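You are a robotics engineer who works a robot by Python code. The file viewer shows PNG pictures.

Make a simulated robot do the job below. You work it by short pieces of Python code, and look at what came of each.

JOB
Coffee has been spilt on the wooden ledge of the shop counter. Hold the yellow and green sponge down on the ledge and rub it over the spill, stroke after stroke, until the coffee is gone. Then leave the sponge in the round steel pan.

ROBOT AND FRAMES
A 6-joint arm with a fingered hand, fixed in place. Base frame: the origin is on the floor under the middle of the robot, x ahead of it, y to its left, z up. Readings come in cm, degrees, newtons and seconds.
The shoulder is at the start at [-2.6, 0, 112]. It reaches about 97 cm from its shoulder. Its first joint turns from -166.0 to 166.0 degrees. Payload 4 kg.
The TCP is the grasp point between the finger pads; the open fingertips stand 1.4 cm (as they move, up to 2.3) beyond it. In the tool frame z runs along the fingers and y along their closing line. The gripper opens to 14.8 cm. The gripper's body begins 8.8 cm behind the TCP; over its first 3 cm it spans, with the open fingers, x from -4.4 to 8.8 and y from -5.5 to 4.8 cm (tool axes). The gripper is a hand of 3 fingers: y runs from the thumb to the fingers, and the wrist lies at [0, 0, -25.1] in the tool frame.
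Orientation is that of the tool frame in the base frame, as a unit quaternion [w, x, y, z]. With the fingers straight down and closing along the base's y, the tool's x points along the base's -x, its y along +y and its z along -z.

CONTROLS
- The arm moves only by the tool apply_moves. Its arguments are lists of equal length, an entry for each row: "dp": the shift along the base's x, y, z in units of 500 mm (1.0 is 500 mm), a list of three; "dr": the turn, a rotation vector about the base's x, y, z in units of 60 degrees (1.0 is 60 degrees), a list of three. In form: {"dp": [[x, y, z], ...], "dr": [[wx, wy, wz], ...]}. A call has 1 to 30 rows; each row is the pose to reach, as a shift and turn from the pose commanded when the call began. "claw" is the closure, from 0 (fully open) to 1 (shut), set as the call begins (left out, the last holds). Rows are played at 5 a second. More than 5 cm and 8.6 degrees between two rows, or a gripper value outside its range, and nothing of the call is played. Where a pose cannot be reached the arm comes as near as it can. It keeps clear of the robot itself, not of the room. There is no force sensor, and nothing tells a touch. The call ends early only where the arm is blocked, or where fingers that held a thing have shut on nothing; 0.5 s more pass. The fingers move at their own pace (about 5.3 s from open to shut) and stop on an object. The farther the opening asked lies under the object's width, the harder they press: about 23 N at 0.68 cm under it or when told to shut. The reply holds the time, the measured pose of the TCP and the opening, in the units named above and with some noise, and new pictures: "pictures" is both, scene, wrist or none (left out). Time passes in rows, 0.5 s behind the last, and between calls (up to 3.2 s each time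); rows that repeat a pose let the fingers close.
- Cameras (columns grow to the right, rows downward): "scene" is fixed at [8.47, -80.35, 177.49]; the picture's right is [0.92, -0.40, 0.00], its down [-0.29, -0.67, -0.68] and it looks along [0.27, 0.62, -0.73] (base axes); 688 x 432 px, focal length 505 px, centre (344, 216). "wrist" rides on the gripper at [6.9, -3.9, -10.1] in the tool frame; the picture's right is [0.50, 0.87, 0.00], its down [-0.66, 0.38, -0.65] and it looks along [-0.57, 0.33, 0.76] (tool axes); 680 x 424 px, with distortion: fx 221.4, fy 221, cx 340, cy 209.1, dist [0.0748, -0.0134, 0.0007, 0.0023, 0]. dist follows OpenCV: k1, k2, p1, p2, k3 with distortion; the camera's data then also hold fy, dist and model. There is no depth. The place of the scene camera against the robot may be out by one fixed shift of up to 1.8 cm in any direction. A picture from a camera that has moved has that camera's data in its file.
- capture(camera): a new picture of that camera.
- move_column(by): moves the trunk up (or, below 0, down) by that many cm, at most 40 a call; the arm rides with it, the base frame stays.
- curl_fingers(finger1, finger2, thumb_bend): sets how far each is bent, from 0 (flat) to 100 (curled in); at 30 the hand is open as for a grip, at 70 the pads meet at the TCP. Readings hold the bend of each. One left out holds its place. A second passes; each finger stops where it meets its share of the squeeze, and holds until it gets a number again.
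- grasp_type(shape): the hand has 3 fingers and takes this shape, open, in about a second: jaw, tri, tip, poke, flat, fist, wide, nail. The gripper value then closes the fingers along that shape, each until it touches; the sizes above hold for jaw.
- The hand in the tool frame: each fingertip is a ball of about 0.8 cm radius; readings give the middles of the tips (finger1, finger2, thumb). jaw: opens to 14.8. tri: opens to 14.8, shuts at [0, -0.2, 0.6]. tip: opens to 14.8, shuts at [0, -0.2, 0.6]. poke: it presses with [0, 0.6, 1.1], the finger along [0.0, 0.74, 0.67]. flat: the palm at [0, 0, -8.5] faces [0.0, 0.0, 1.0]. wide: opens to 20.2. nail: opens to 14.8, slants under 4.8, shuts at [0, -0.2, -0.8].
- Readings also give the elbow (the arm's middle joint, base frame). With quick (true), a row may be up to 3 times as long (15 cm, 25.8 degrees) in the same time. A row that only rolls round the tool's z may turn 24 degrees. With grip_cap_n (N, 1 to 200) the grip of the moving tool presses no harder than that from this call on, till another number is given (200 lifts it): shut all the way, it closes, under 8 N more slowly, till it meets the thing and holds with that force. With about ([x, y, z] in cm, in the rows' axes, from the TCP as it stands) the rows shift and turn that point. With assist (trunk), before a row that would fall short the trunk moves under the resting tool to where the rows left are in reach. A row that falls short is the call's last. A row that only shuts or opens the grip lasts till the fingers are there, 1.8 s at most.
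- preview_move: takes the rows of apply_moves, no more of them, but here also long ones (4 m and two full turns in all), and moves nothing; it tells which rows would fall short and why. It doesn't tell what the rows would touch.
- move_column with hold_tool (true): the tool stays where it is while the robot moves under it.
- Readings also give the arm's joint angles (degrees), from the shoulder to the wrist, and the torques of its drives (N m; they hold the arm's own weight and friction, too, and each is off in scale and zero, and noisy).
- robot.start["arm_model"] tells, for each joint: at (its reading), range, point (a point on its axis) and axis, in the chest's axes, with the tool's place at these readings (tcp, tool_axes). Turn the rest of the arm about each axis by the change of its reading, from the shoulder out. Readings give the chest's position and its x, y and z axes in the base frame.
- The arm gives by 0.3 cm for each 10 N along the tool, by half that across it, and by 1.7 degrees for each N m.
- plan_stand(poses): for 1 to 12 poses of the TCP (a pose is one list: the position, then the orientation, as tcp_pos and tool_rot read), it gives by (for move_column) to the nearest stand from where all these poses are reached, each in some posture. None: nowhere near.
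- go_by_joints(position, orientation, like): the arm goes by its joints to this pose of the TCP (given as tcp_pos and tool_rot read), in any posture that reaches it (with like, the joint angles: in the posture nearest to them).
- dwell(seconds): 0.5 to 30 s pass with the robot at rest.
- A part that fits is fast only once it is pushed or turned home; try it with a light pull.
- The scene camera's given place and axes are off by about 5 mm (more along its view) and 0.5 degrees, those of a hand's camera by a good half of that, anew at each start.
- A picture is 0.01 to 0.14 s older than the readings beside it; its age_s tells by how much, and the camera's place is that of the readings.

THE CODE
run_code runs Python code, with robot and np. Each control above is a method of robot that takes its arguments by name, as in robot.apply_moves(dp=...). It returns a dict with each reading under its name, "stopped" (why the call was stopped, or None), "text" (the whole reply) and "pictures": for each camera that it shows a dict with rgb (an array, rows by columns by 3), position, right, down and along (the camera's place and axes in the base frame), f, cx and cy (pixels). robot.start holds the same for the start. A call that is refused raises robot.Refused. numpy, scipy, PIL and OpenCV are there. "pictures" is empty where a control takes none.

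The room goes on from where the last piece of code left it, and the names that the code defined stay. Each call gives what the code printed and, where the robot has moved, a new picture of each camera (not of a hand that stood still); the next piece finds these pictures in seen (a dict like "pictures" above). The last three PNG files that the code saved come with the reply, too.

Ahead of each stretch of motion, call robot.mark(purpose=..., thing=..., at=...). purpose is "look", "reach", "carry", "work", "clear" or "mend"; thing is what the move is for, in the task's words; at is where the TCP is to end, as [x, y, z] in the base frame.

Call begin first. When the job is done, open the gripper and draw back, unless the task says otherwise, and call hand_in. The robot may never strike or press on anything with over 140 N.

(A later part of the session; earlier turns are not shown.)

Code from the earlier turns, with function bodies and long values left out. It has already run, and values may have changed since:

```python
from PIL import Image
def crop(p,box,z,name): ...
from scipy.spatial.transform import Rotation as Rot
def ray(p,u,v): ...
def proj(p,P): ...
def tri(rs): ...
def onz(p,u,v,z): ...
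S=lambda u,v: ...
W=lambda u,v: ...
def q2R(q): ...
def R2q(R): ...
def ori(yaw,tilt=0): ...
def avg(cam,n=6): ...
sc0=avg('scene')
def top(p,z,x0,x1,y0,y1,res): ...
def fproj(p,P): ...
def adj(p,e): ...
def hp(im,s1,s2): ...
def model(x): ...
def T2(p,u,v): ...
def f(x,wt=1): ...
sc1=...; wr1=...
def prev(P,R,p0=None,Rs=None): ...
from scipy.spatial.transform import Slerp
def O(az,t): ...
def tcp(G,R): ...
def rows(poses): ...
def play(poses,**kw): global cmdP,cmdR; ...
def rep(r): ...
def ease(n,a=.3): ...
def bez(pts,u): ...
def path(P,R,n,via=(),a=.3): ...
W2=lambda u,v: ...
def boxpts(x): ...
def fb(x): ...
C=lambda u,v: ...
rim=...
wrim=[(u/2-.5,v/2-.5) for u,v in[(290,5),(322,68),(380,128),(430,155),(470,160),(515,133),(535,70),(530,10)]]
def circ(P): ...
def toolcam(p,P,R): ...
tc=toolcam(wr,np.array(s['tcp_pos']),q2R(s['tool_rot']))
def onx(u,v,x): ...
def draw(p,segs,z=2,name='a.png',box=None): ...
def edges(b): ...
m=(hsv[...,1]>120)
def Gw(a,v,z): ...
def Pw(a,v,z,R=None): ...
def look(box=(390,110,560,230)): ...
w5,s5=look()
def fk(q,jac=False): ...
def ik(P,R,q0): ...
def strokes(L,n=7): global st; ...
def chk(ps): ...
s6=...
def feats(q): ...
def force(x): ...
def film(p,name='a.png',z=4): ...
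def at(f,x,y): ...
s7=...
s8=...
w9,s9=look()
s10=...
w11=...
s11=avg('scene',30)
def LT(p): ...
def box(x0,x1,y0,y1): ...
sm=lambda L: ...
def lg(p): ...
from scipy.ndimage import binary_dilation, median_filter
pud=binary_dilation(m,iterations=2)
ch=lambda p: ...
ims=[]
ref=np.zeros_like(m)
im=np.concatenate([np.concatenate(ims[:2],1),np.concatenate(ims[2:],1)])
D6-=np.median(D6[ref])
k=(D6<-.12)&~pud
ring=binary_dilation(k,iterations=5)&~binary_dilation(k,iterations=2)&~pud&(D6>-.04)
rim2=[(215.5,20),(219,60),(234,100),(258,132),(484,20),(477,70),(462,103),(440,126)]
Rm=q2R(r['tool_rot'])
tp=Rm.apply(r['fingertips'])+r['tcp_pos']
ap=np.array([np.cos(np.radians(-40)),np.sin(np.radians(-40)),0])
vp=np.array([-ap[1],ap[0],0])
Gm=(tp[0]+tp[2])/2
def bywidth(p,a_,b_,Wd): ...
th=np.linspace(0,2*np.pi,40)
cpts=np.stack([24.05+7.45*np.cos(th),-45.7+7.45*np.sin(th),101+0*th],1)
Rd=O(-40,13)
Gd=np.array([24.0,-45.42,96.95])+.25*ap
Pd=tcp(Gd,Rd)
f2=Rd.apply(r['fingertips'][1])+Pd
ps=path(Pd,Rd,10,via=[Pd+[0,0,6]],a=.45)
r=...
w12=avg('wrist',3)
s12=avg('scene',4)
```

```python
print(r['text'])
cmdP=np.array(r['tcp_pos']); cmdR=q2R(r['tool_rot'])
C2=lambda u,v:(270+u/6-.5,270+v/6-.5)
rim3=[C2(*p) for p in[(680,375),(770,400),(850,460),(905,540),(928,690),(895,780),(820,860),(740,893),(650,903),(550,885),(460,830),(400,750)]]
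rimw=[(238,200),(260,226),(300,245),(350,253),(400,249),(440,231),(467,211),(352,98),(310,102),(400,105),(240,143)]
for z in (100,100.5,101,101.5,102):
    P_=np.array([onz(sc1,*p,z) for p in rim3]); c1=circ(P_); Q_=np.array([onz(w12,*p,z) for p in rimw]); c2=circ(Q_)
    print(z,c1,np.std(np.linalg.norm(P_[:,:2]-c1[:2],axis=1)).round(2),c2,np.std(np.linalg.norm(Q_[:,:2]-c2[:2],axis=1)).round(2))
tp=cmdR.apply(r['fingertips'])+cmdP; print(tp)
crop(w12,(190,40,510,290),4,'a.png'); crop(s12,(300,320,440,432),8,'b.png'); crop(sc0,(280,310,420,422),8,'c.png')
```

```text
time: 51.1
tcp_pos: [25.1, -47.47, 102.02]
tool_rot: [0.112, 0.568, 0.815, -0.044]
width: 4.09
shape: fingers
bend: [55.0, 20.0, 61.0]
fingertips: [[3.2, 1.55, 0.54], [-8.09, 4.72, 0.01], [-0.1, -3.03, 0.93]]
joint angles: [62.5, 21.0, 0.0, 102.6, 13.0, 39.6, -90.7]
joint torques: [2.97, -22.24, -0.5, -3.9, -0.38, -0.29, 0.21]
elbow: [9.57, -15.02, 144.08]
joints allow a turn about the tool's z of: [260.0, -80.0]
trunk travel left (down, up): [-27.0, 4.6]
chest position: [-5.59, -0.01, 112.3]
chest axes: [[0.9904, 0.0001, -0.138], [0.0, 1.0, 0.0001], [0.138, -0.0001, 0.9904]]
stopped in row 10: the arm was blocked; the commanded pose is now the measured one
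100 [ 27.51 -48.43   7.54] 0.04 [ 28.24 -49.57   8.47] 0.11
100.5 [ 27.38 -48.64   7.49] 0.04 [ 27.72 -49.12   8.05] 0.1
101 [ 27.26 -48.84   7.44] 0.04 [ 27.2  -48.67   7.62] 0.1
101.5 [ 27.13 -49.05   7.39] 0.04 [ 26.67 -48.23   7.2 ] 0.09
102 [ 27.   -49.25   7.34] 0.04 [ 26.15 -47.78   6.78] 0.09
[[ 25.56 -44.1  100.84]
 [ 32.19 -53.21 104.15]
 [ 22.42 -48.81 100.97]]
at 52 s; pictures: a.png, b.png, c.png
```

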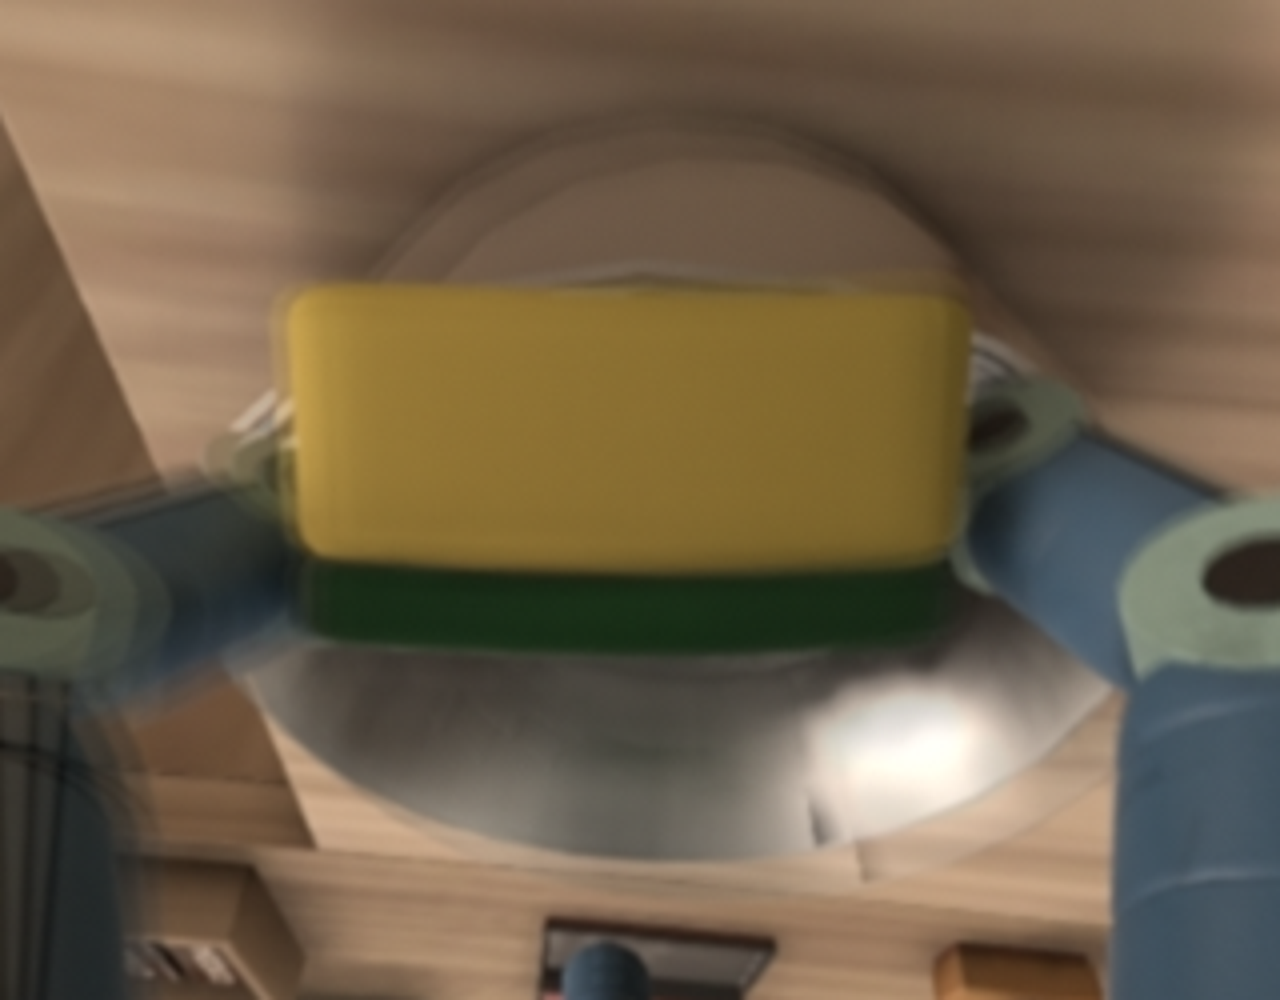

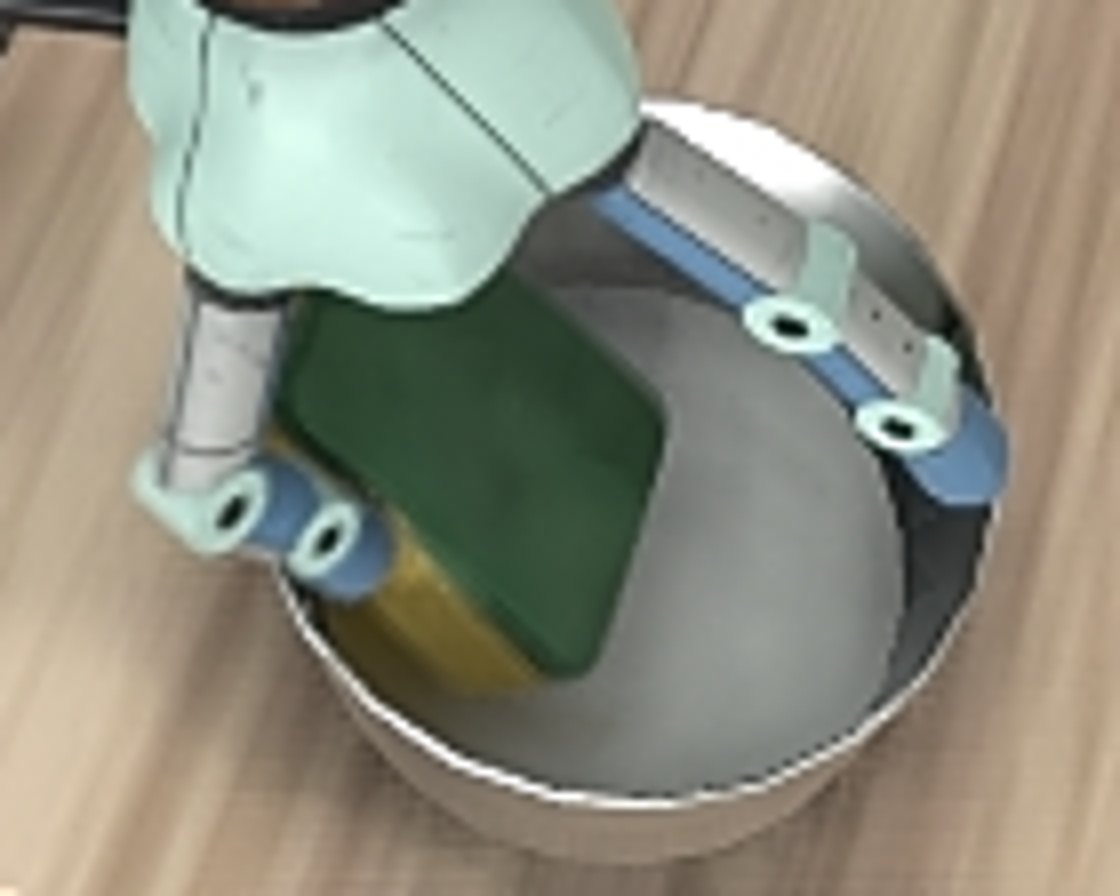

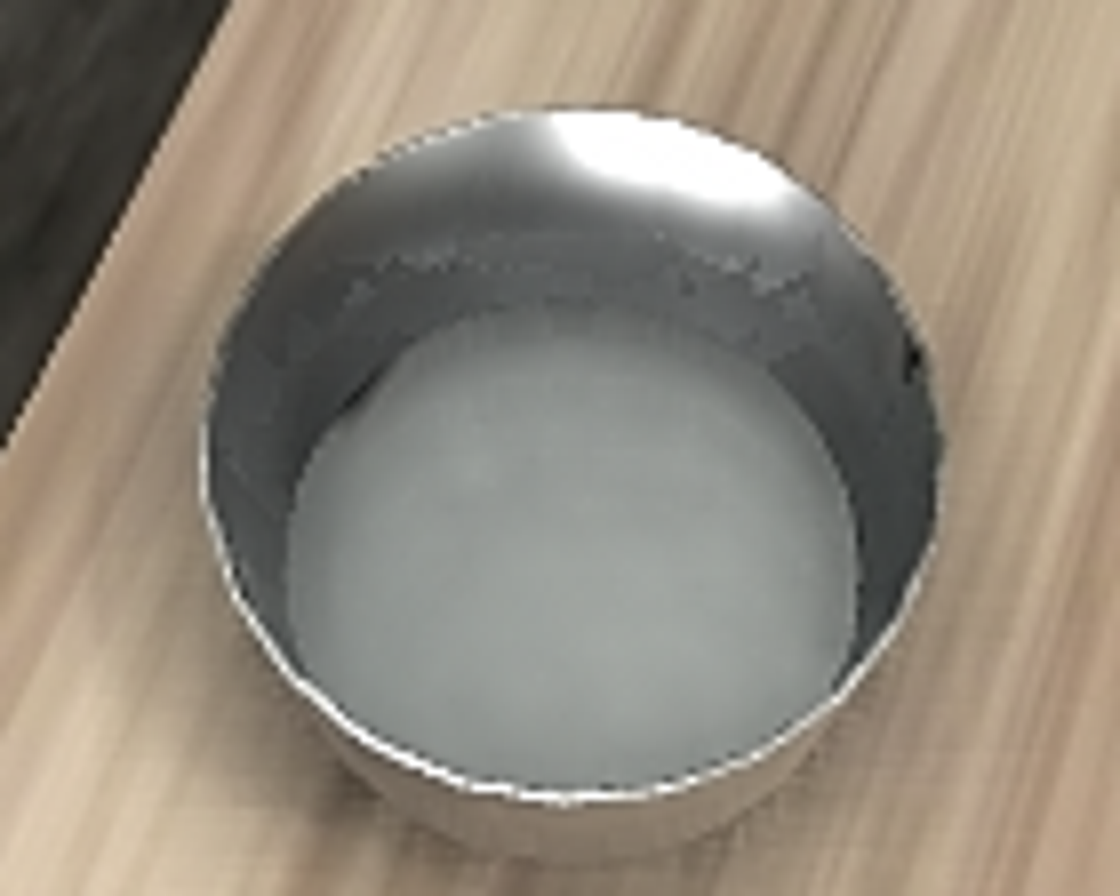

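```python
cpt=robot.capture(camera='wrist'); print({k:v for k,v in cpt.items() if k!='pictures'})
w13=avg('wrist',5); s13=avg('scene',6)
def toolpose(p):
    Rc=np.stack([p['right'],p['down'],p['along']],1); Rt=np.stack([tc['right'],tc['down'],tc['along']],1)
    R=Rot.from_matrix(Rc@Rt.T); return p['position']-R.apply([6.88,-3.94,-10.1]),R
for p in (w12,seen['wrist'],w13):
    P_,R_=toolpose(p); print(P_,(R_*Rd.inv()).as_rotvec(degrees=True))
crop(w13,(190,40,510,290),4,'a.png'); crop(s13,(300,320,440,432),8,'b.png'); crop(s13,(0,0,688,432),2,'c.png')
```

```text
{'stopped': None, 'text': 'taken', 'taken': ''}
[ 25.05 -47.54 102.11] [-3.08  1.91 -0.51]
[ 25.01 -47.62 102.11] [-3.    1.89 -0.6 ]
[ 25.01 -47.62 102.11] [-3.    1.89 -0.6 ]
at 52 s; pictures: a.png, b.png, c.png
```

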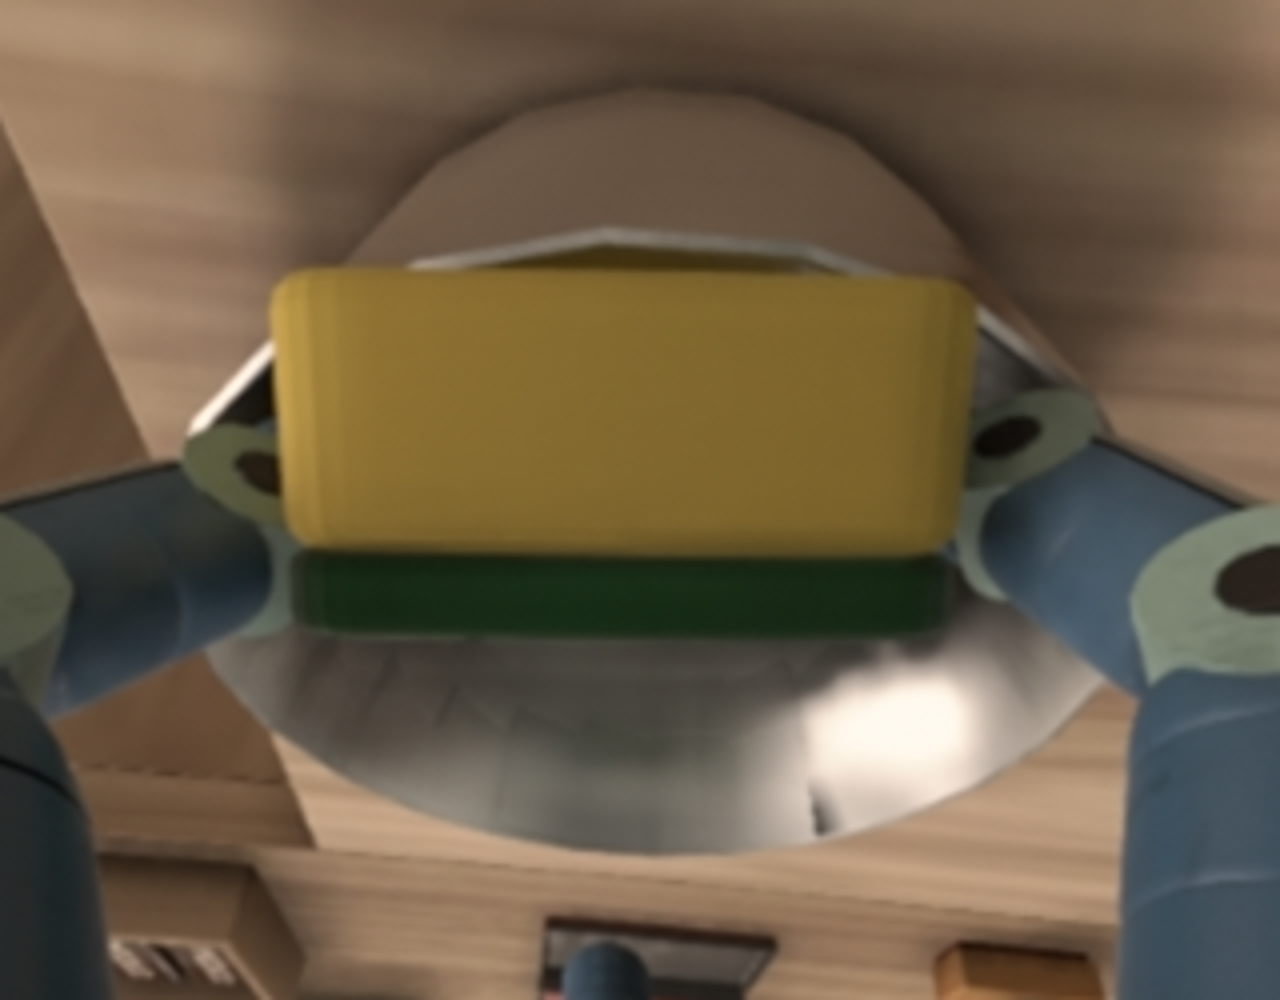

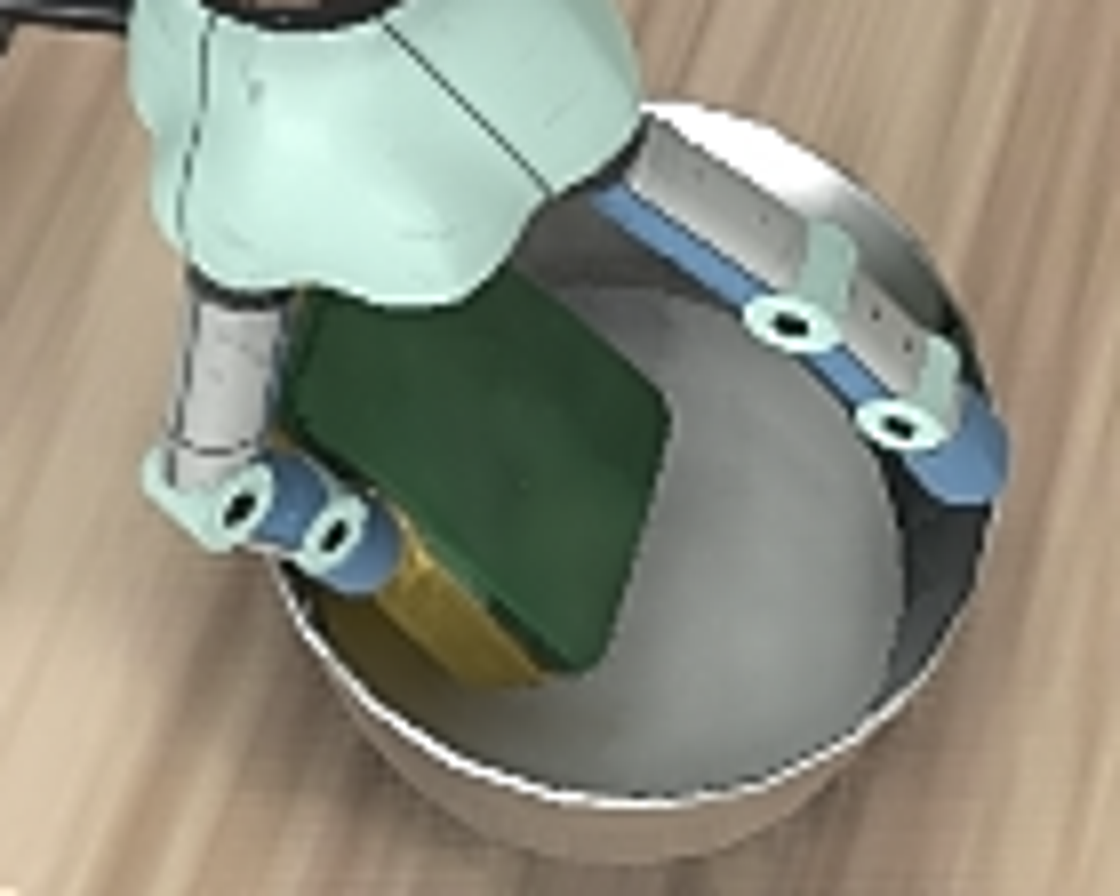

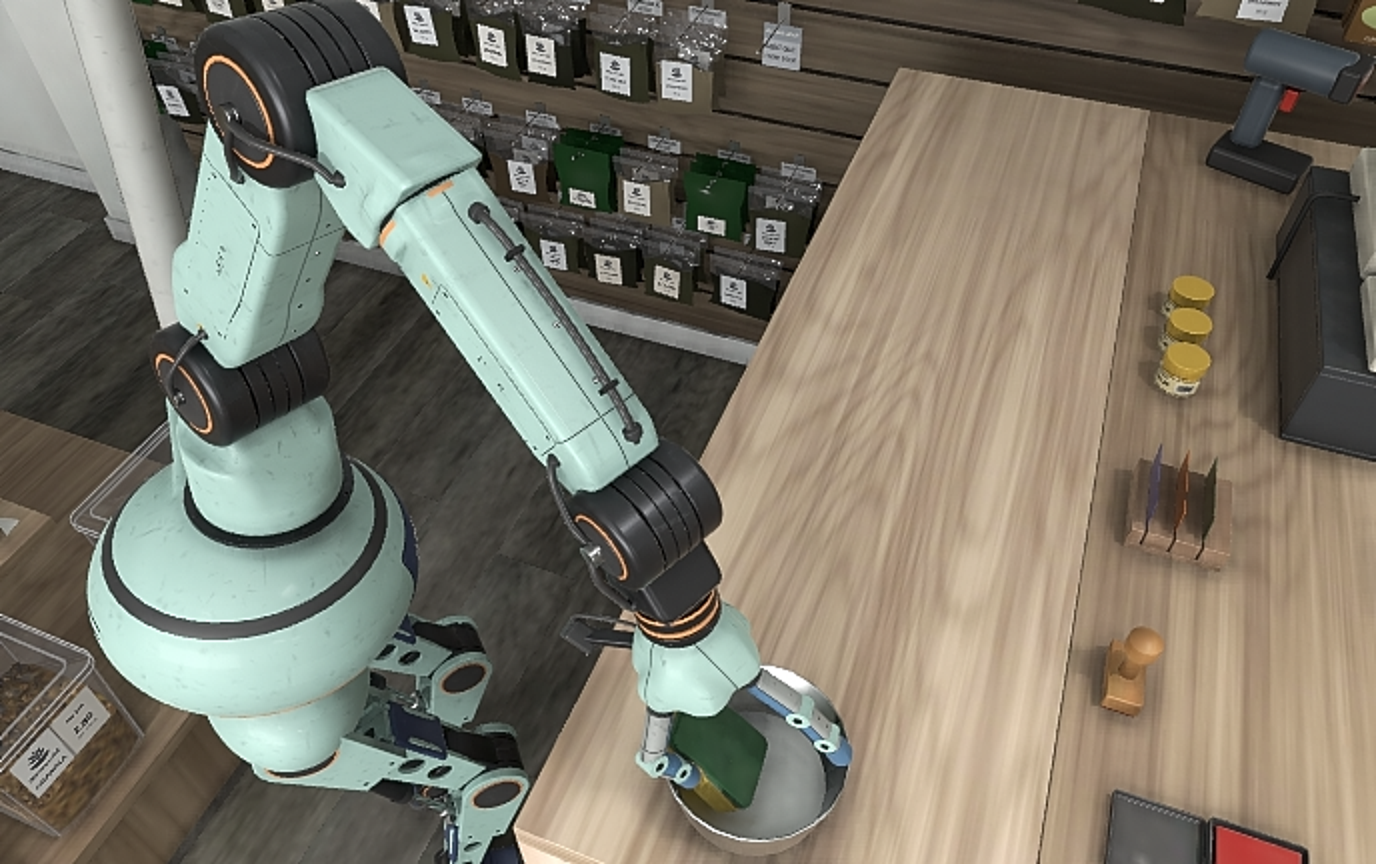

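```python
P_,R_=toolpose(w13); cmdP=(np.array(r['tcp_pos'])+P_)/2; cmdR=Slerp([0,1],Rot.concatenate([q2R(r['tool_rot']),R_]))(.5)
pc=np.array([27.2,-48.7,0])
Re=O(-40,24); Pe=tcp(pc+.3*ap+[0,0,101.6],Re)
ps=path(Pe,Re,9,via=[cmdP+1.5*ap+[0,0,1.5]],a=.4)
if chk(ps):
    robot.mark(purpose='mend',thing='sponge over the middle of the round steel pan',at=Pe.round(1).tolist())
    r=play(ps); print(*force(r))
w14=avg('wrist',3); s14=avg('scene',4); crop(w14,(190,20,510,270),4,'a.png'); crop(s14,(300,320,440,432),8,'b.png')
```

```text
qmin [  62.71   20.67    0.    102.38   13.65   33.13 -105.28] qmax [ 64.06  21.93   0.   102.53  30.33  39.57 -91.15] step [0.34 0.38 0.   0.05 3.18 1.26 2.67]
every row is in reach
fingertips at the last pose, as now bent (base frame): [[29.5, -46.4, 101.7], [34.9, -55.3, 106.8], [25.2, -51.3, 101.6]]
t 53.9 stopped None tcp [28.38, -49.67, 102.87] err [-0.04  0.2  -0.05] rot err [ 0.02 -0.13  0.17]
  q [64.3, 21.9, 0.0, 102.7, 31.0, 33.1, -106.2] tau [2.42, -23.95, -0.15, -4.55, 0.27, -0.53, -0.01] chest [-5.59, -0.0, 112.35]
  w 5.02 bend [54.0, 20.0, 55.0] tips [[3.2, 1.99, 0.57], [-8.09, 4.72, 0.01], [-0.02, -3.69, 0.61]]
[ 0.54  0.21 -1.06] [ 2.42 -1.55 -0.15  0.63  0.05 -0.15 -0.01] [-0.07  0.57  0.    0.37 -0.04  0.06 -0.  ]
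at 54 s; pictures: scene, wrist, a.png, b.png
```

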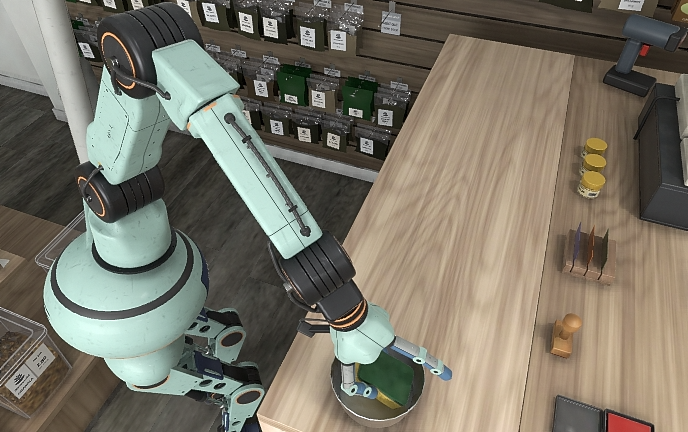

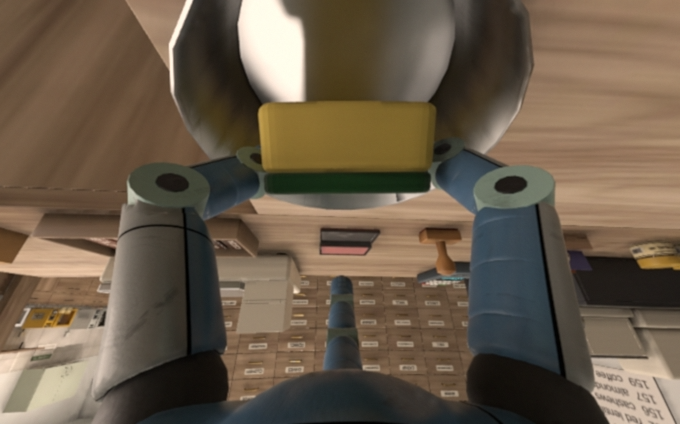

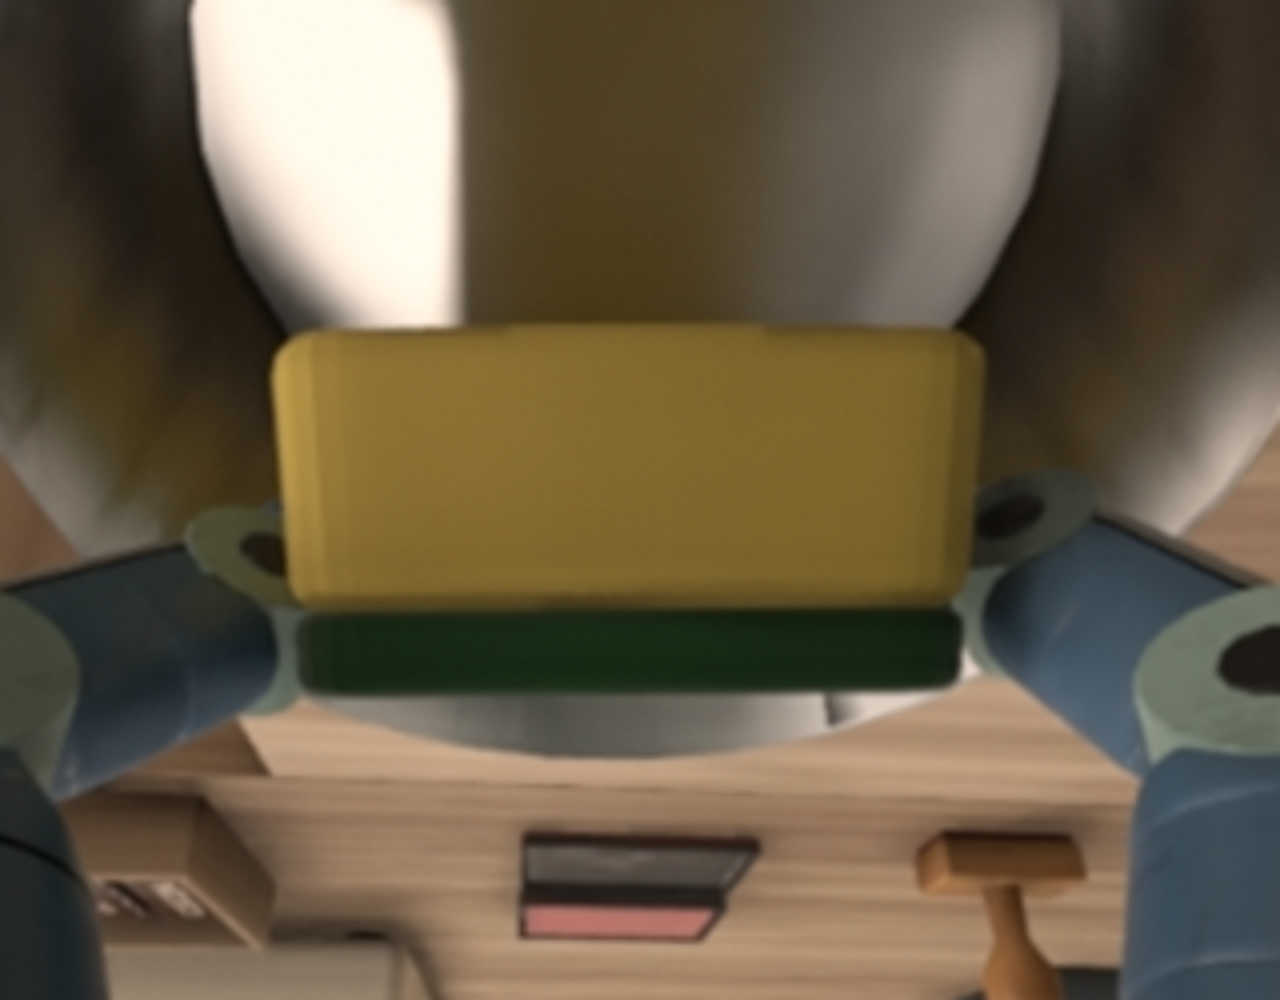

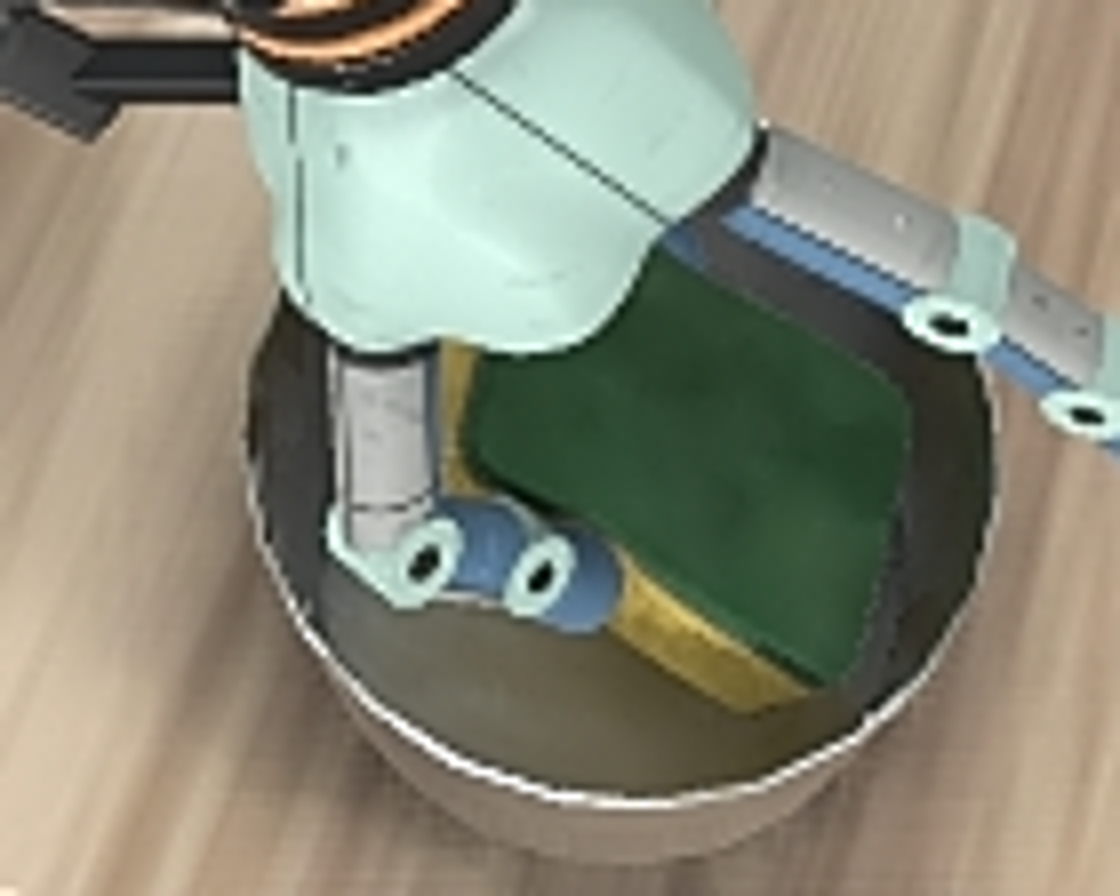

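```python
Rm=q2R(r['tool_rot']); tp=Rm.apply(r['fingertips'])+r['tcp_pos']; Gm=(tp[0]+tp[2])/2; print(Gm,(Gm-pc)@ap,(Gm-pc)@vp)
print('rear top',bywidth(w14,(264,193),(431,192),6.1),'rear bottom',bywidth(w14,(258,102),(436,102),6.1))
B=lambda u,v:(300+u/8-.5,320+v/8-.5)
def onside(p,uv,lat):
    o,d=ray(p,*uv); P=o+d*((Gm@vp+lat-o@vp)/(d@vp))-Gm; return np.array([P@ap,P@vp,P[2]])
for nm,uv,lat in(('front top R',B(835,690),-3.1),('front bot R',B(745,715),-3.1),('rear top R',B(462,470),-3.1),('front top L',B(915,395),3.1),('thumb tip',B(585,590),-3.3)): print(nm,onside(sc1,uv,lat))
botw=[(238,20),(241,57),(250,83),(262,102),(454,20),(448,64),(430,101)]
bots=[B(*p) for p in[(620,287),(720,300),(820,375),(880,470),(905,580),(900,660),(325,600)]]
rimw=[(187,0),(169,50),(171,95),(190,138),(522,0),(533,45),(530,85),(510,125),(345,209)]
for z in(95,95.5,96,97): print('floor',z,circ(np.array([onz(w14,*p,z) for p in botw])),circ(np.array([onz(sc1,*p,z) for p in bots])))
for z in(100.5,101,101.5): print('rim',z,circ(np.array([onz(w14,*p,z) for p in rimw])))
print('PIP',onx(171,183,1.15),'DIP',onx(257,158,1.0))
```

```text
[ 27.34 -48.72 101.6 ] 0.12297614952925215 0.07237195380568001
rear top [-2.72 -0.03  3.31] rear bottom [-4.38 -0.05  0.69]
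front top R [ 5.07 -3.1  -3.04]
front bot R [ 3.43 -3.1  -5.4 ]
rear top R [-2.56 -3.1   2.1 ]
front top L [ 5.41  3.1  -2.46]
thumb tip [ 0.02 -3.3  -1.2 ]
floor 95 [ 27.26 -48.51   6.29] [ 27.33 -48.75   6.13]
floor 95.5 [ 26.99 -48.3    6.06] [ 27.21 -48.94   6.09]
floor 96 [ 26.71 -48.09   5.84] [ 27.09 -49.13   6.05]
floor 97 [ 26.16 -47.67   5.38] [ 26.86 -49.51   5.98]
rim 100.5 [ 27.48 -48.74   8.04]
rim 101 [ 27.01 -48.38   7.56]
rim 101.5 [ 26.54 -48.02   7.08]
PIP [ 1.15 -6.27 -4.61] DIP [ 1.   -4.69 -1.32]
at 54 s; pictures: none, as the robot has not moved
```

```python
Rf=O(-40,26); Pf=tcp(pc+.25*ap+[0,0,99.3],Rf)
ps=path(Pf,Rf,7,a=.3)
robot.mark(purpose='carry',thing='sponge into the round steel pan',at=Pf.round(1).tolist())
r=play(ps); print(*force(r))
w15=avg('wrist',3); s15=avg('scene',4); crop(w15,(0,0,680,424),2,'a.png'); crop(s15,(300,320,440,432),8,'b.png')
```

```text
t 55.6 stopped None tcp [28.29, -49.73, 100.58] err [-0.06  0.08 -0.09] rot err [ 0.04 -0.01  0.15]
  q [64.2, 23.0, 0.0, 106.0, 38.1, 28.1, -113.6] tau [2.35, -24.01, -0.47, -4.2, 0.27, -0.47, -0.03] chest [-5.59, -0.0, 112.35]
  w 5.02 bend [54.0, 20.0, 55.0] tips [[3.2, 1.99, 0.57], [-8.09, 4.72, 0.01], [-0.02, -3.69, 0.61]]
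[ 0.84  0.05 -0.95] [ 2.35 -1.26 -0.47  0.78  0.04 -0.11 -0.03] [-0.07  0.56  0.    0.37 -0.04  0.06 -0.  ]
at 56 s; pictures: scene, wrist, a.png, b.png
```

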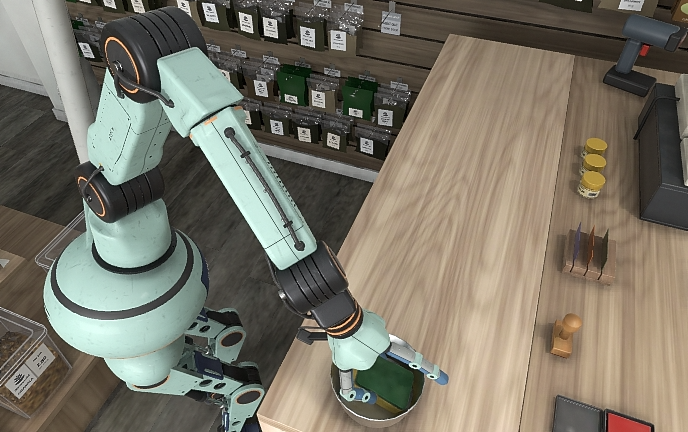

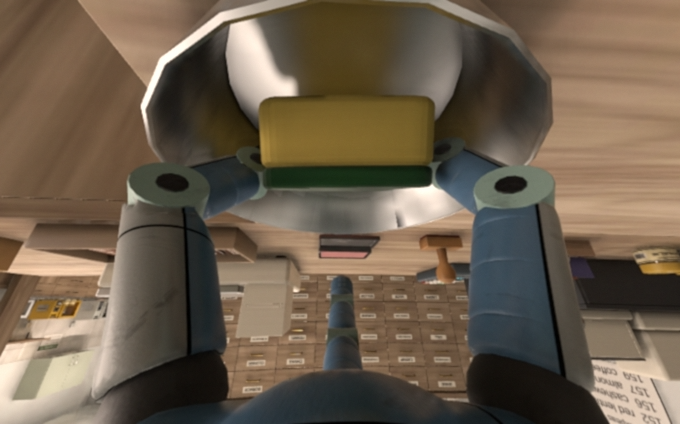

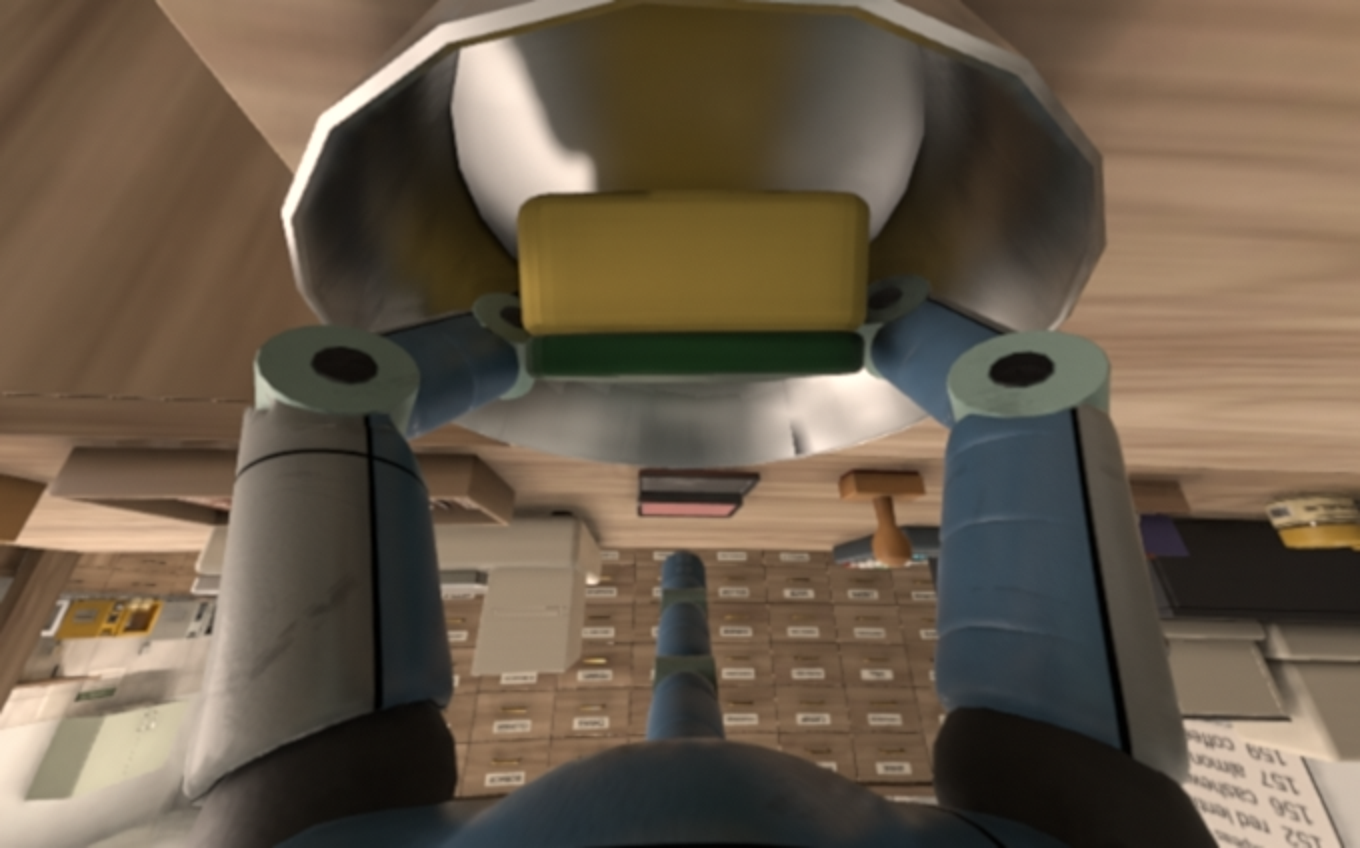

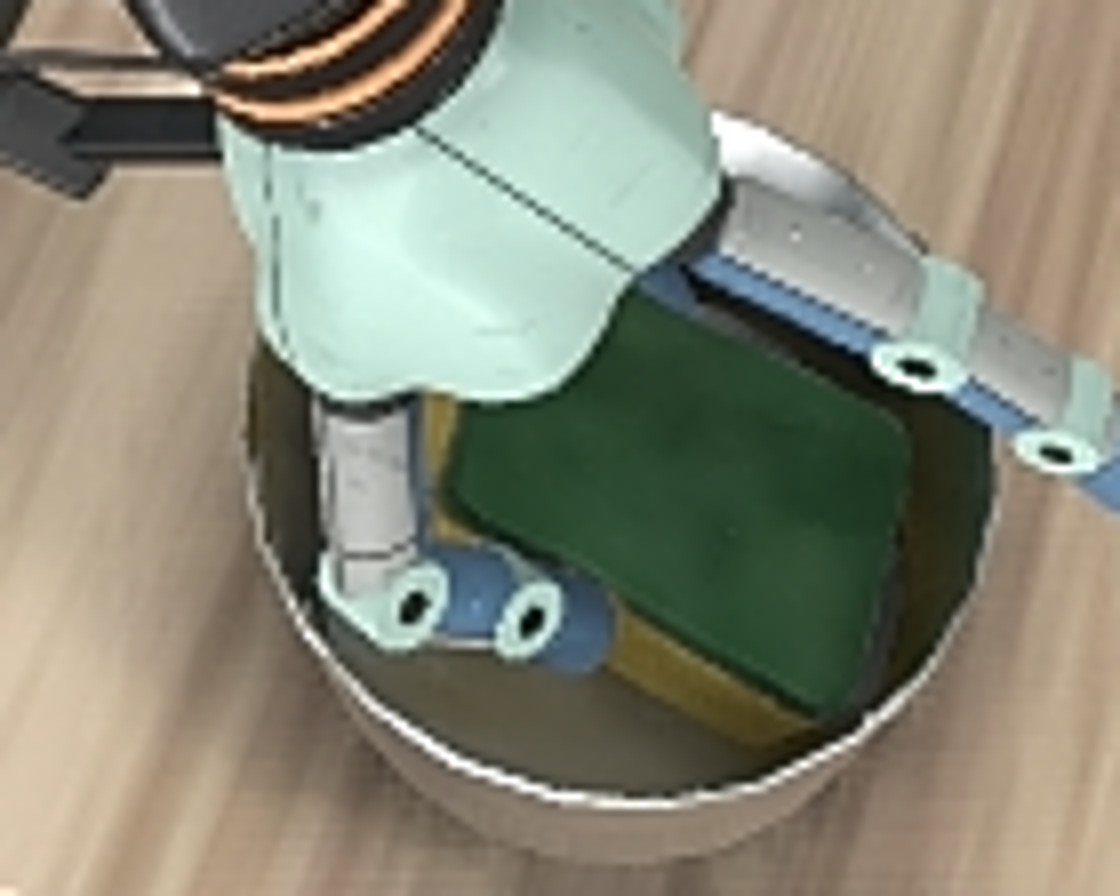

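```python
robot.mark(purpose='clear',thing='sponge in the round steel pan',at=(cmdP+[0,0,6]).round(1).tolist())
r=robot.curl_fingers(finger1=46,thumb_bend=46); rep(r)
w16=avg('wrist',3); s16=avg('scene',4); crop(s16,(300,320,440,432),8,'b.png')
```

```text
t 56.9 stopped None tcp [28.28, -49.75, 100.6] err [-0.07  0.06 -0.07] rot err [ 0.04 -0.01  0.15]
  q [64.2, 23.0, 0.0, 106.0, 38.1, 28.2, -113.5] tau [2.44, -22.97, -0.39, -4.27, 0.24, -0.19, 0.02] chest [-5.59, -0.01, 112.35]
  w 7.65 bend [45.0, 20.0, 41.0] tips [[4.7, 2.69, 0.71], [-8.09, 4.72, 0.01], [-0.04, -5.21, 0.59]]
at 57 s; pictures: scene, wrist, b.png
```

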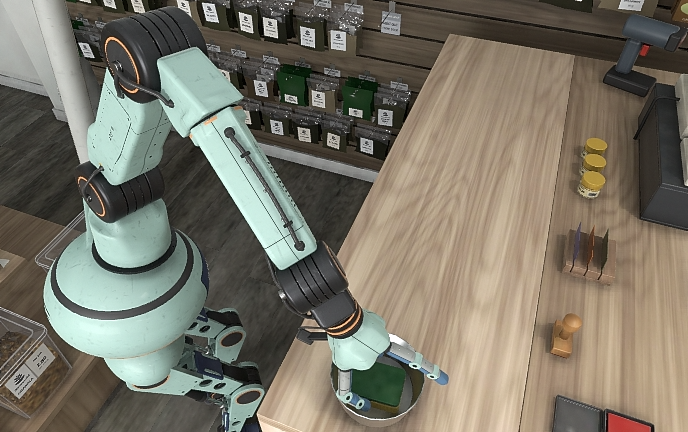

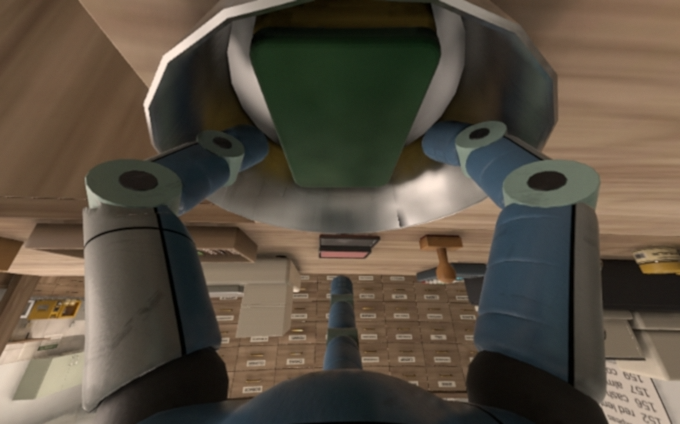

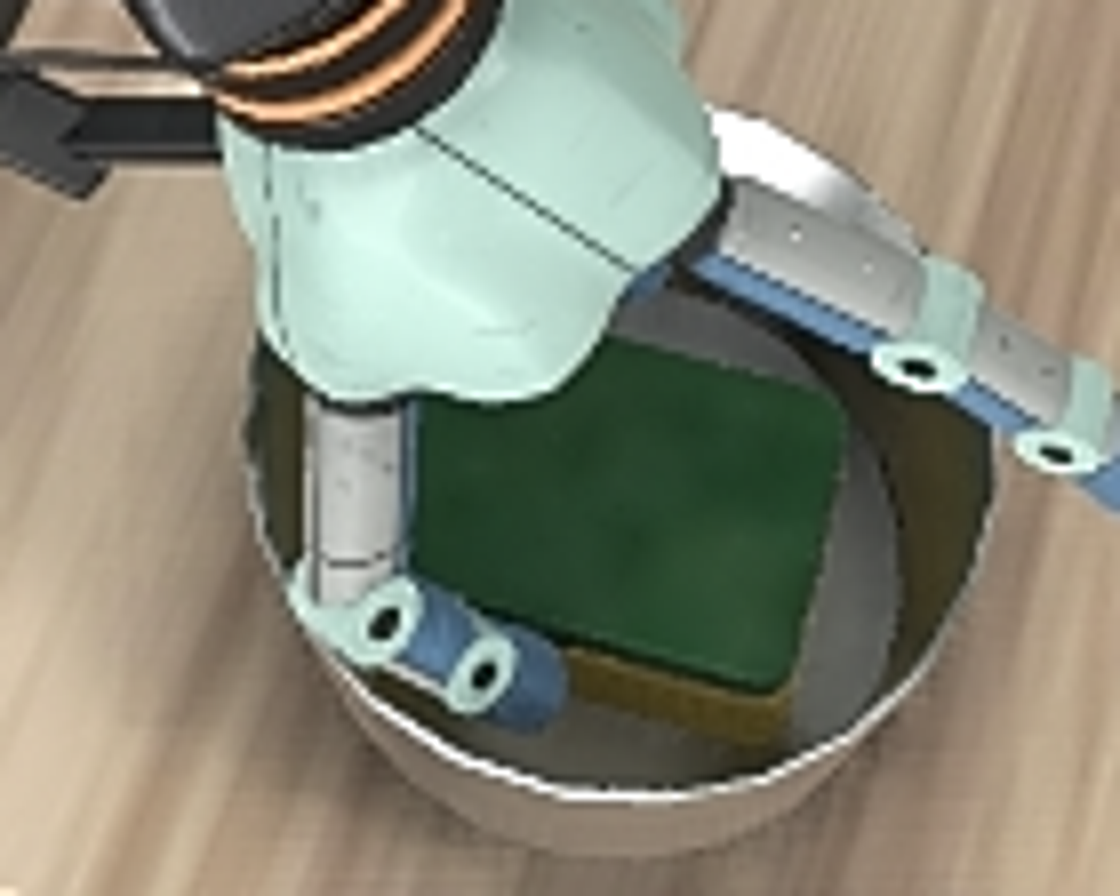

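```python
Pu=cmdP+[0,0,7]+.3*ap
robot.mark(purpose='clear',thing='sponge in the round steel pan',at=Pu.round(1).tolist())
r=play(path(Pu,cmdR,7,via=[cmdP+.3*ap+[0,0,2]],a=.45)); print(*force(r))
w17=avg('wrist',3); s17=avg('scene',10); crop(s17,(300,320,440,432),8,'b.png'); crop(w17,(150,0,550,240),3,'a.png')
```

```text
t 59.0 stopped None tcp [28.39, -49.89, 107.79] err [-0.19  0.11  0.12] rot err [ 0.04 -0.01  0.15]
  q [65.2, 17.9, 0.0, 100.8, 29.6, 37.2, -104.1] tau [2.31, -22.27, -0.39, -4.97, 0.16, -0.37, 0.09] chest [-5.59, -0.01, 112.35]
  w 7.43 bend [46.0, 20.0, 43.0] tips [[4.52, 2.65, 0.61], [-8.09, 4.72, 0.01], [-0.01, -5.07, 0.56]]
[ 1.51 -0.71 -1.89] [ 2.31 -1.65 -0.39  0.52 -0.09  0.06  0.09] [-0.07  0.57  0.    0.4  -0.04  0.07 -0.  ]
at 59 s; pictures: scene, wrist, b.png, a.png
```

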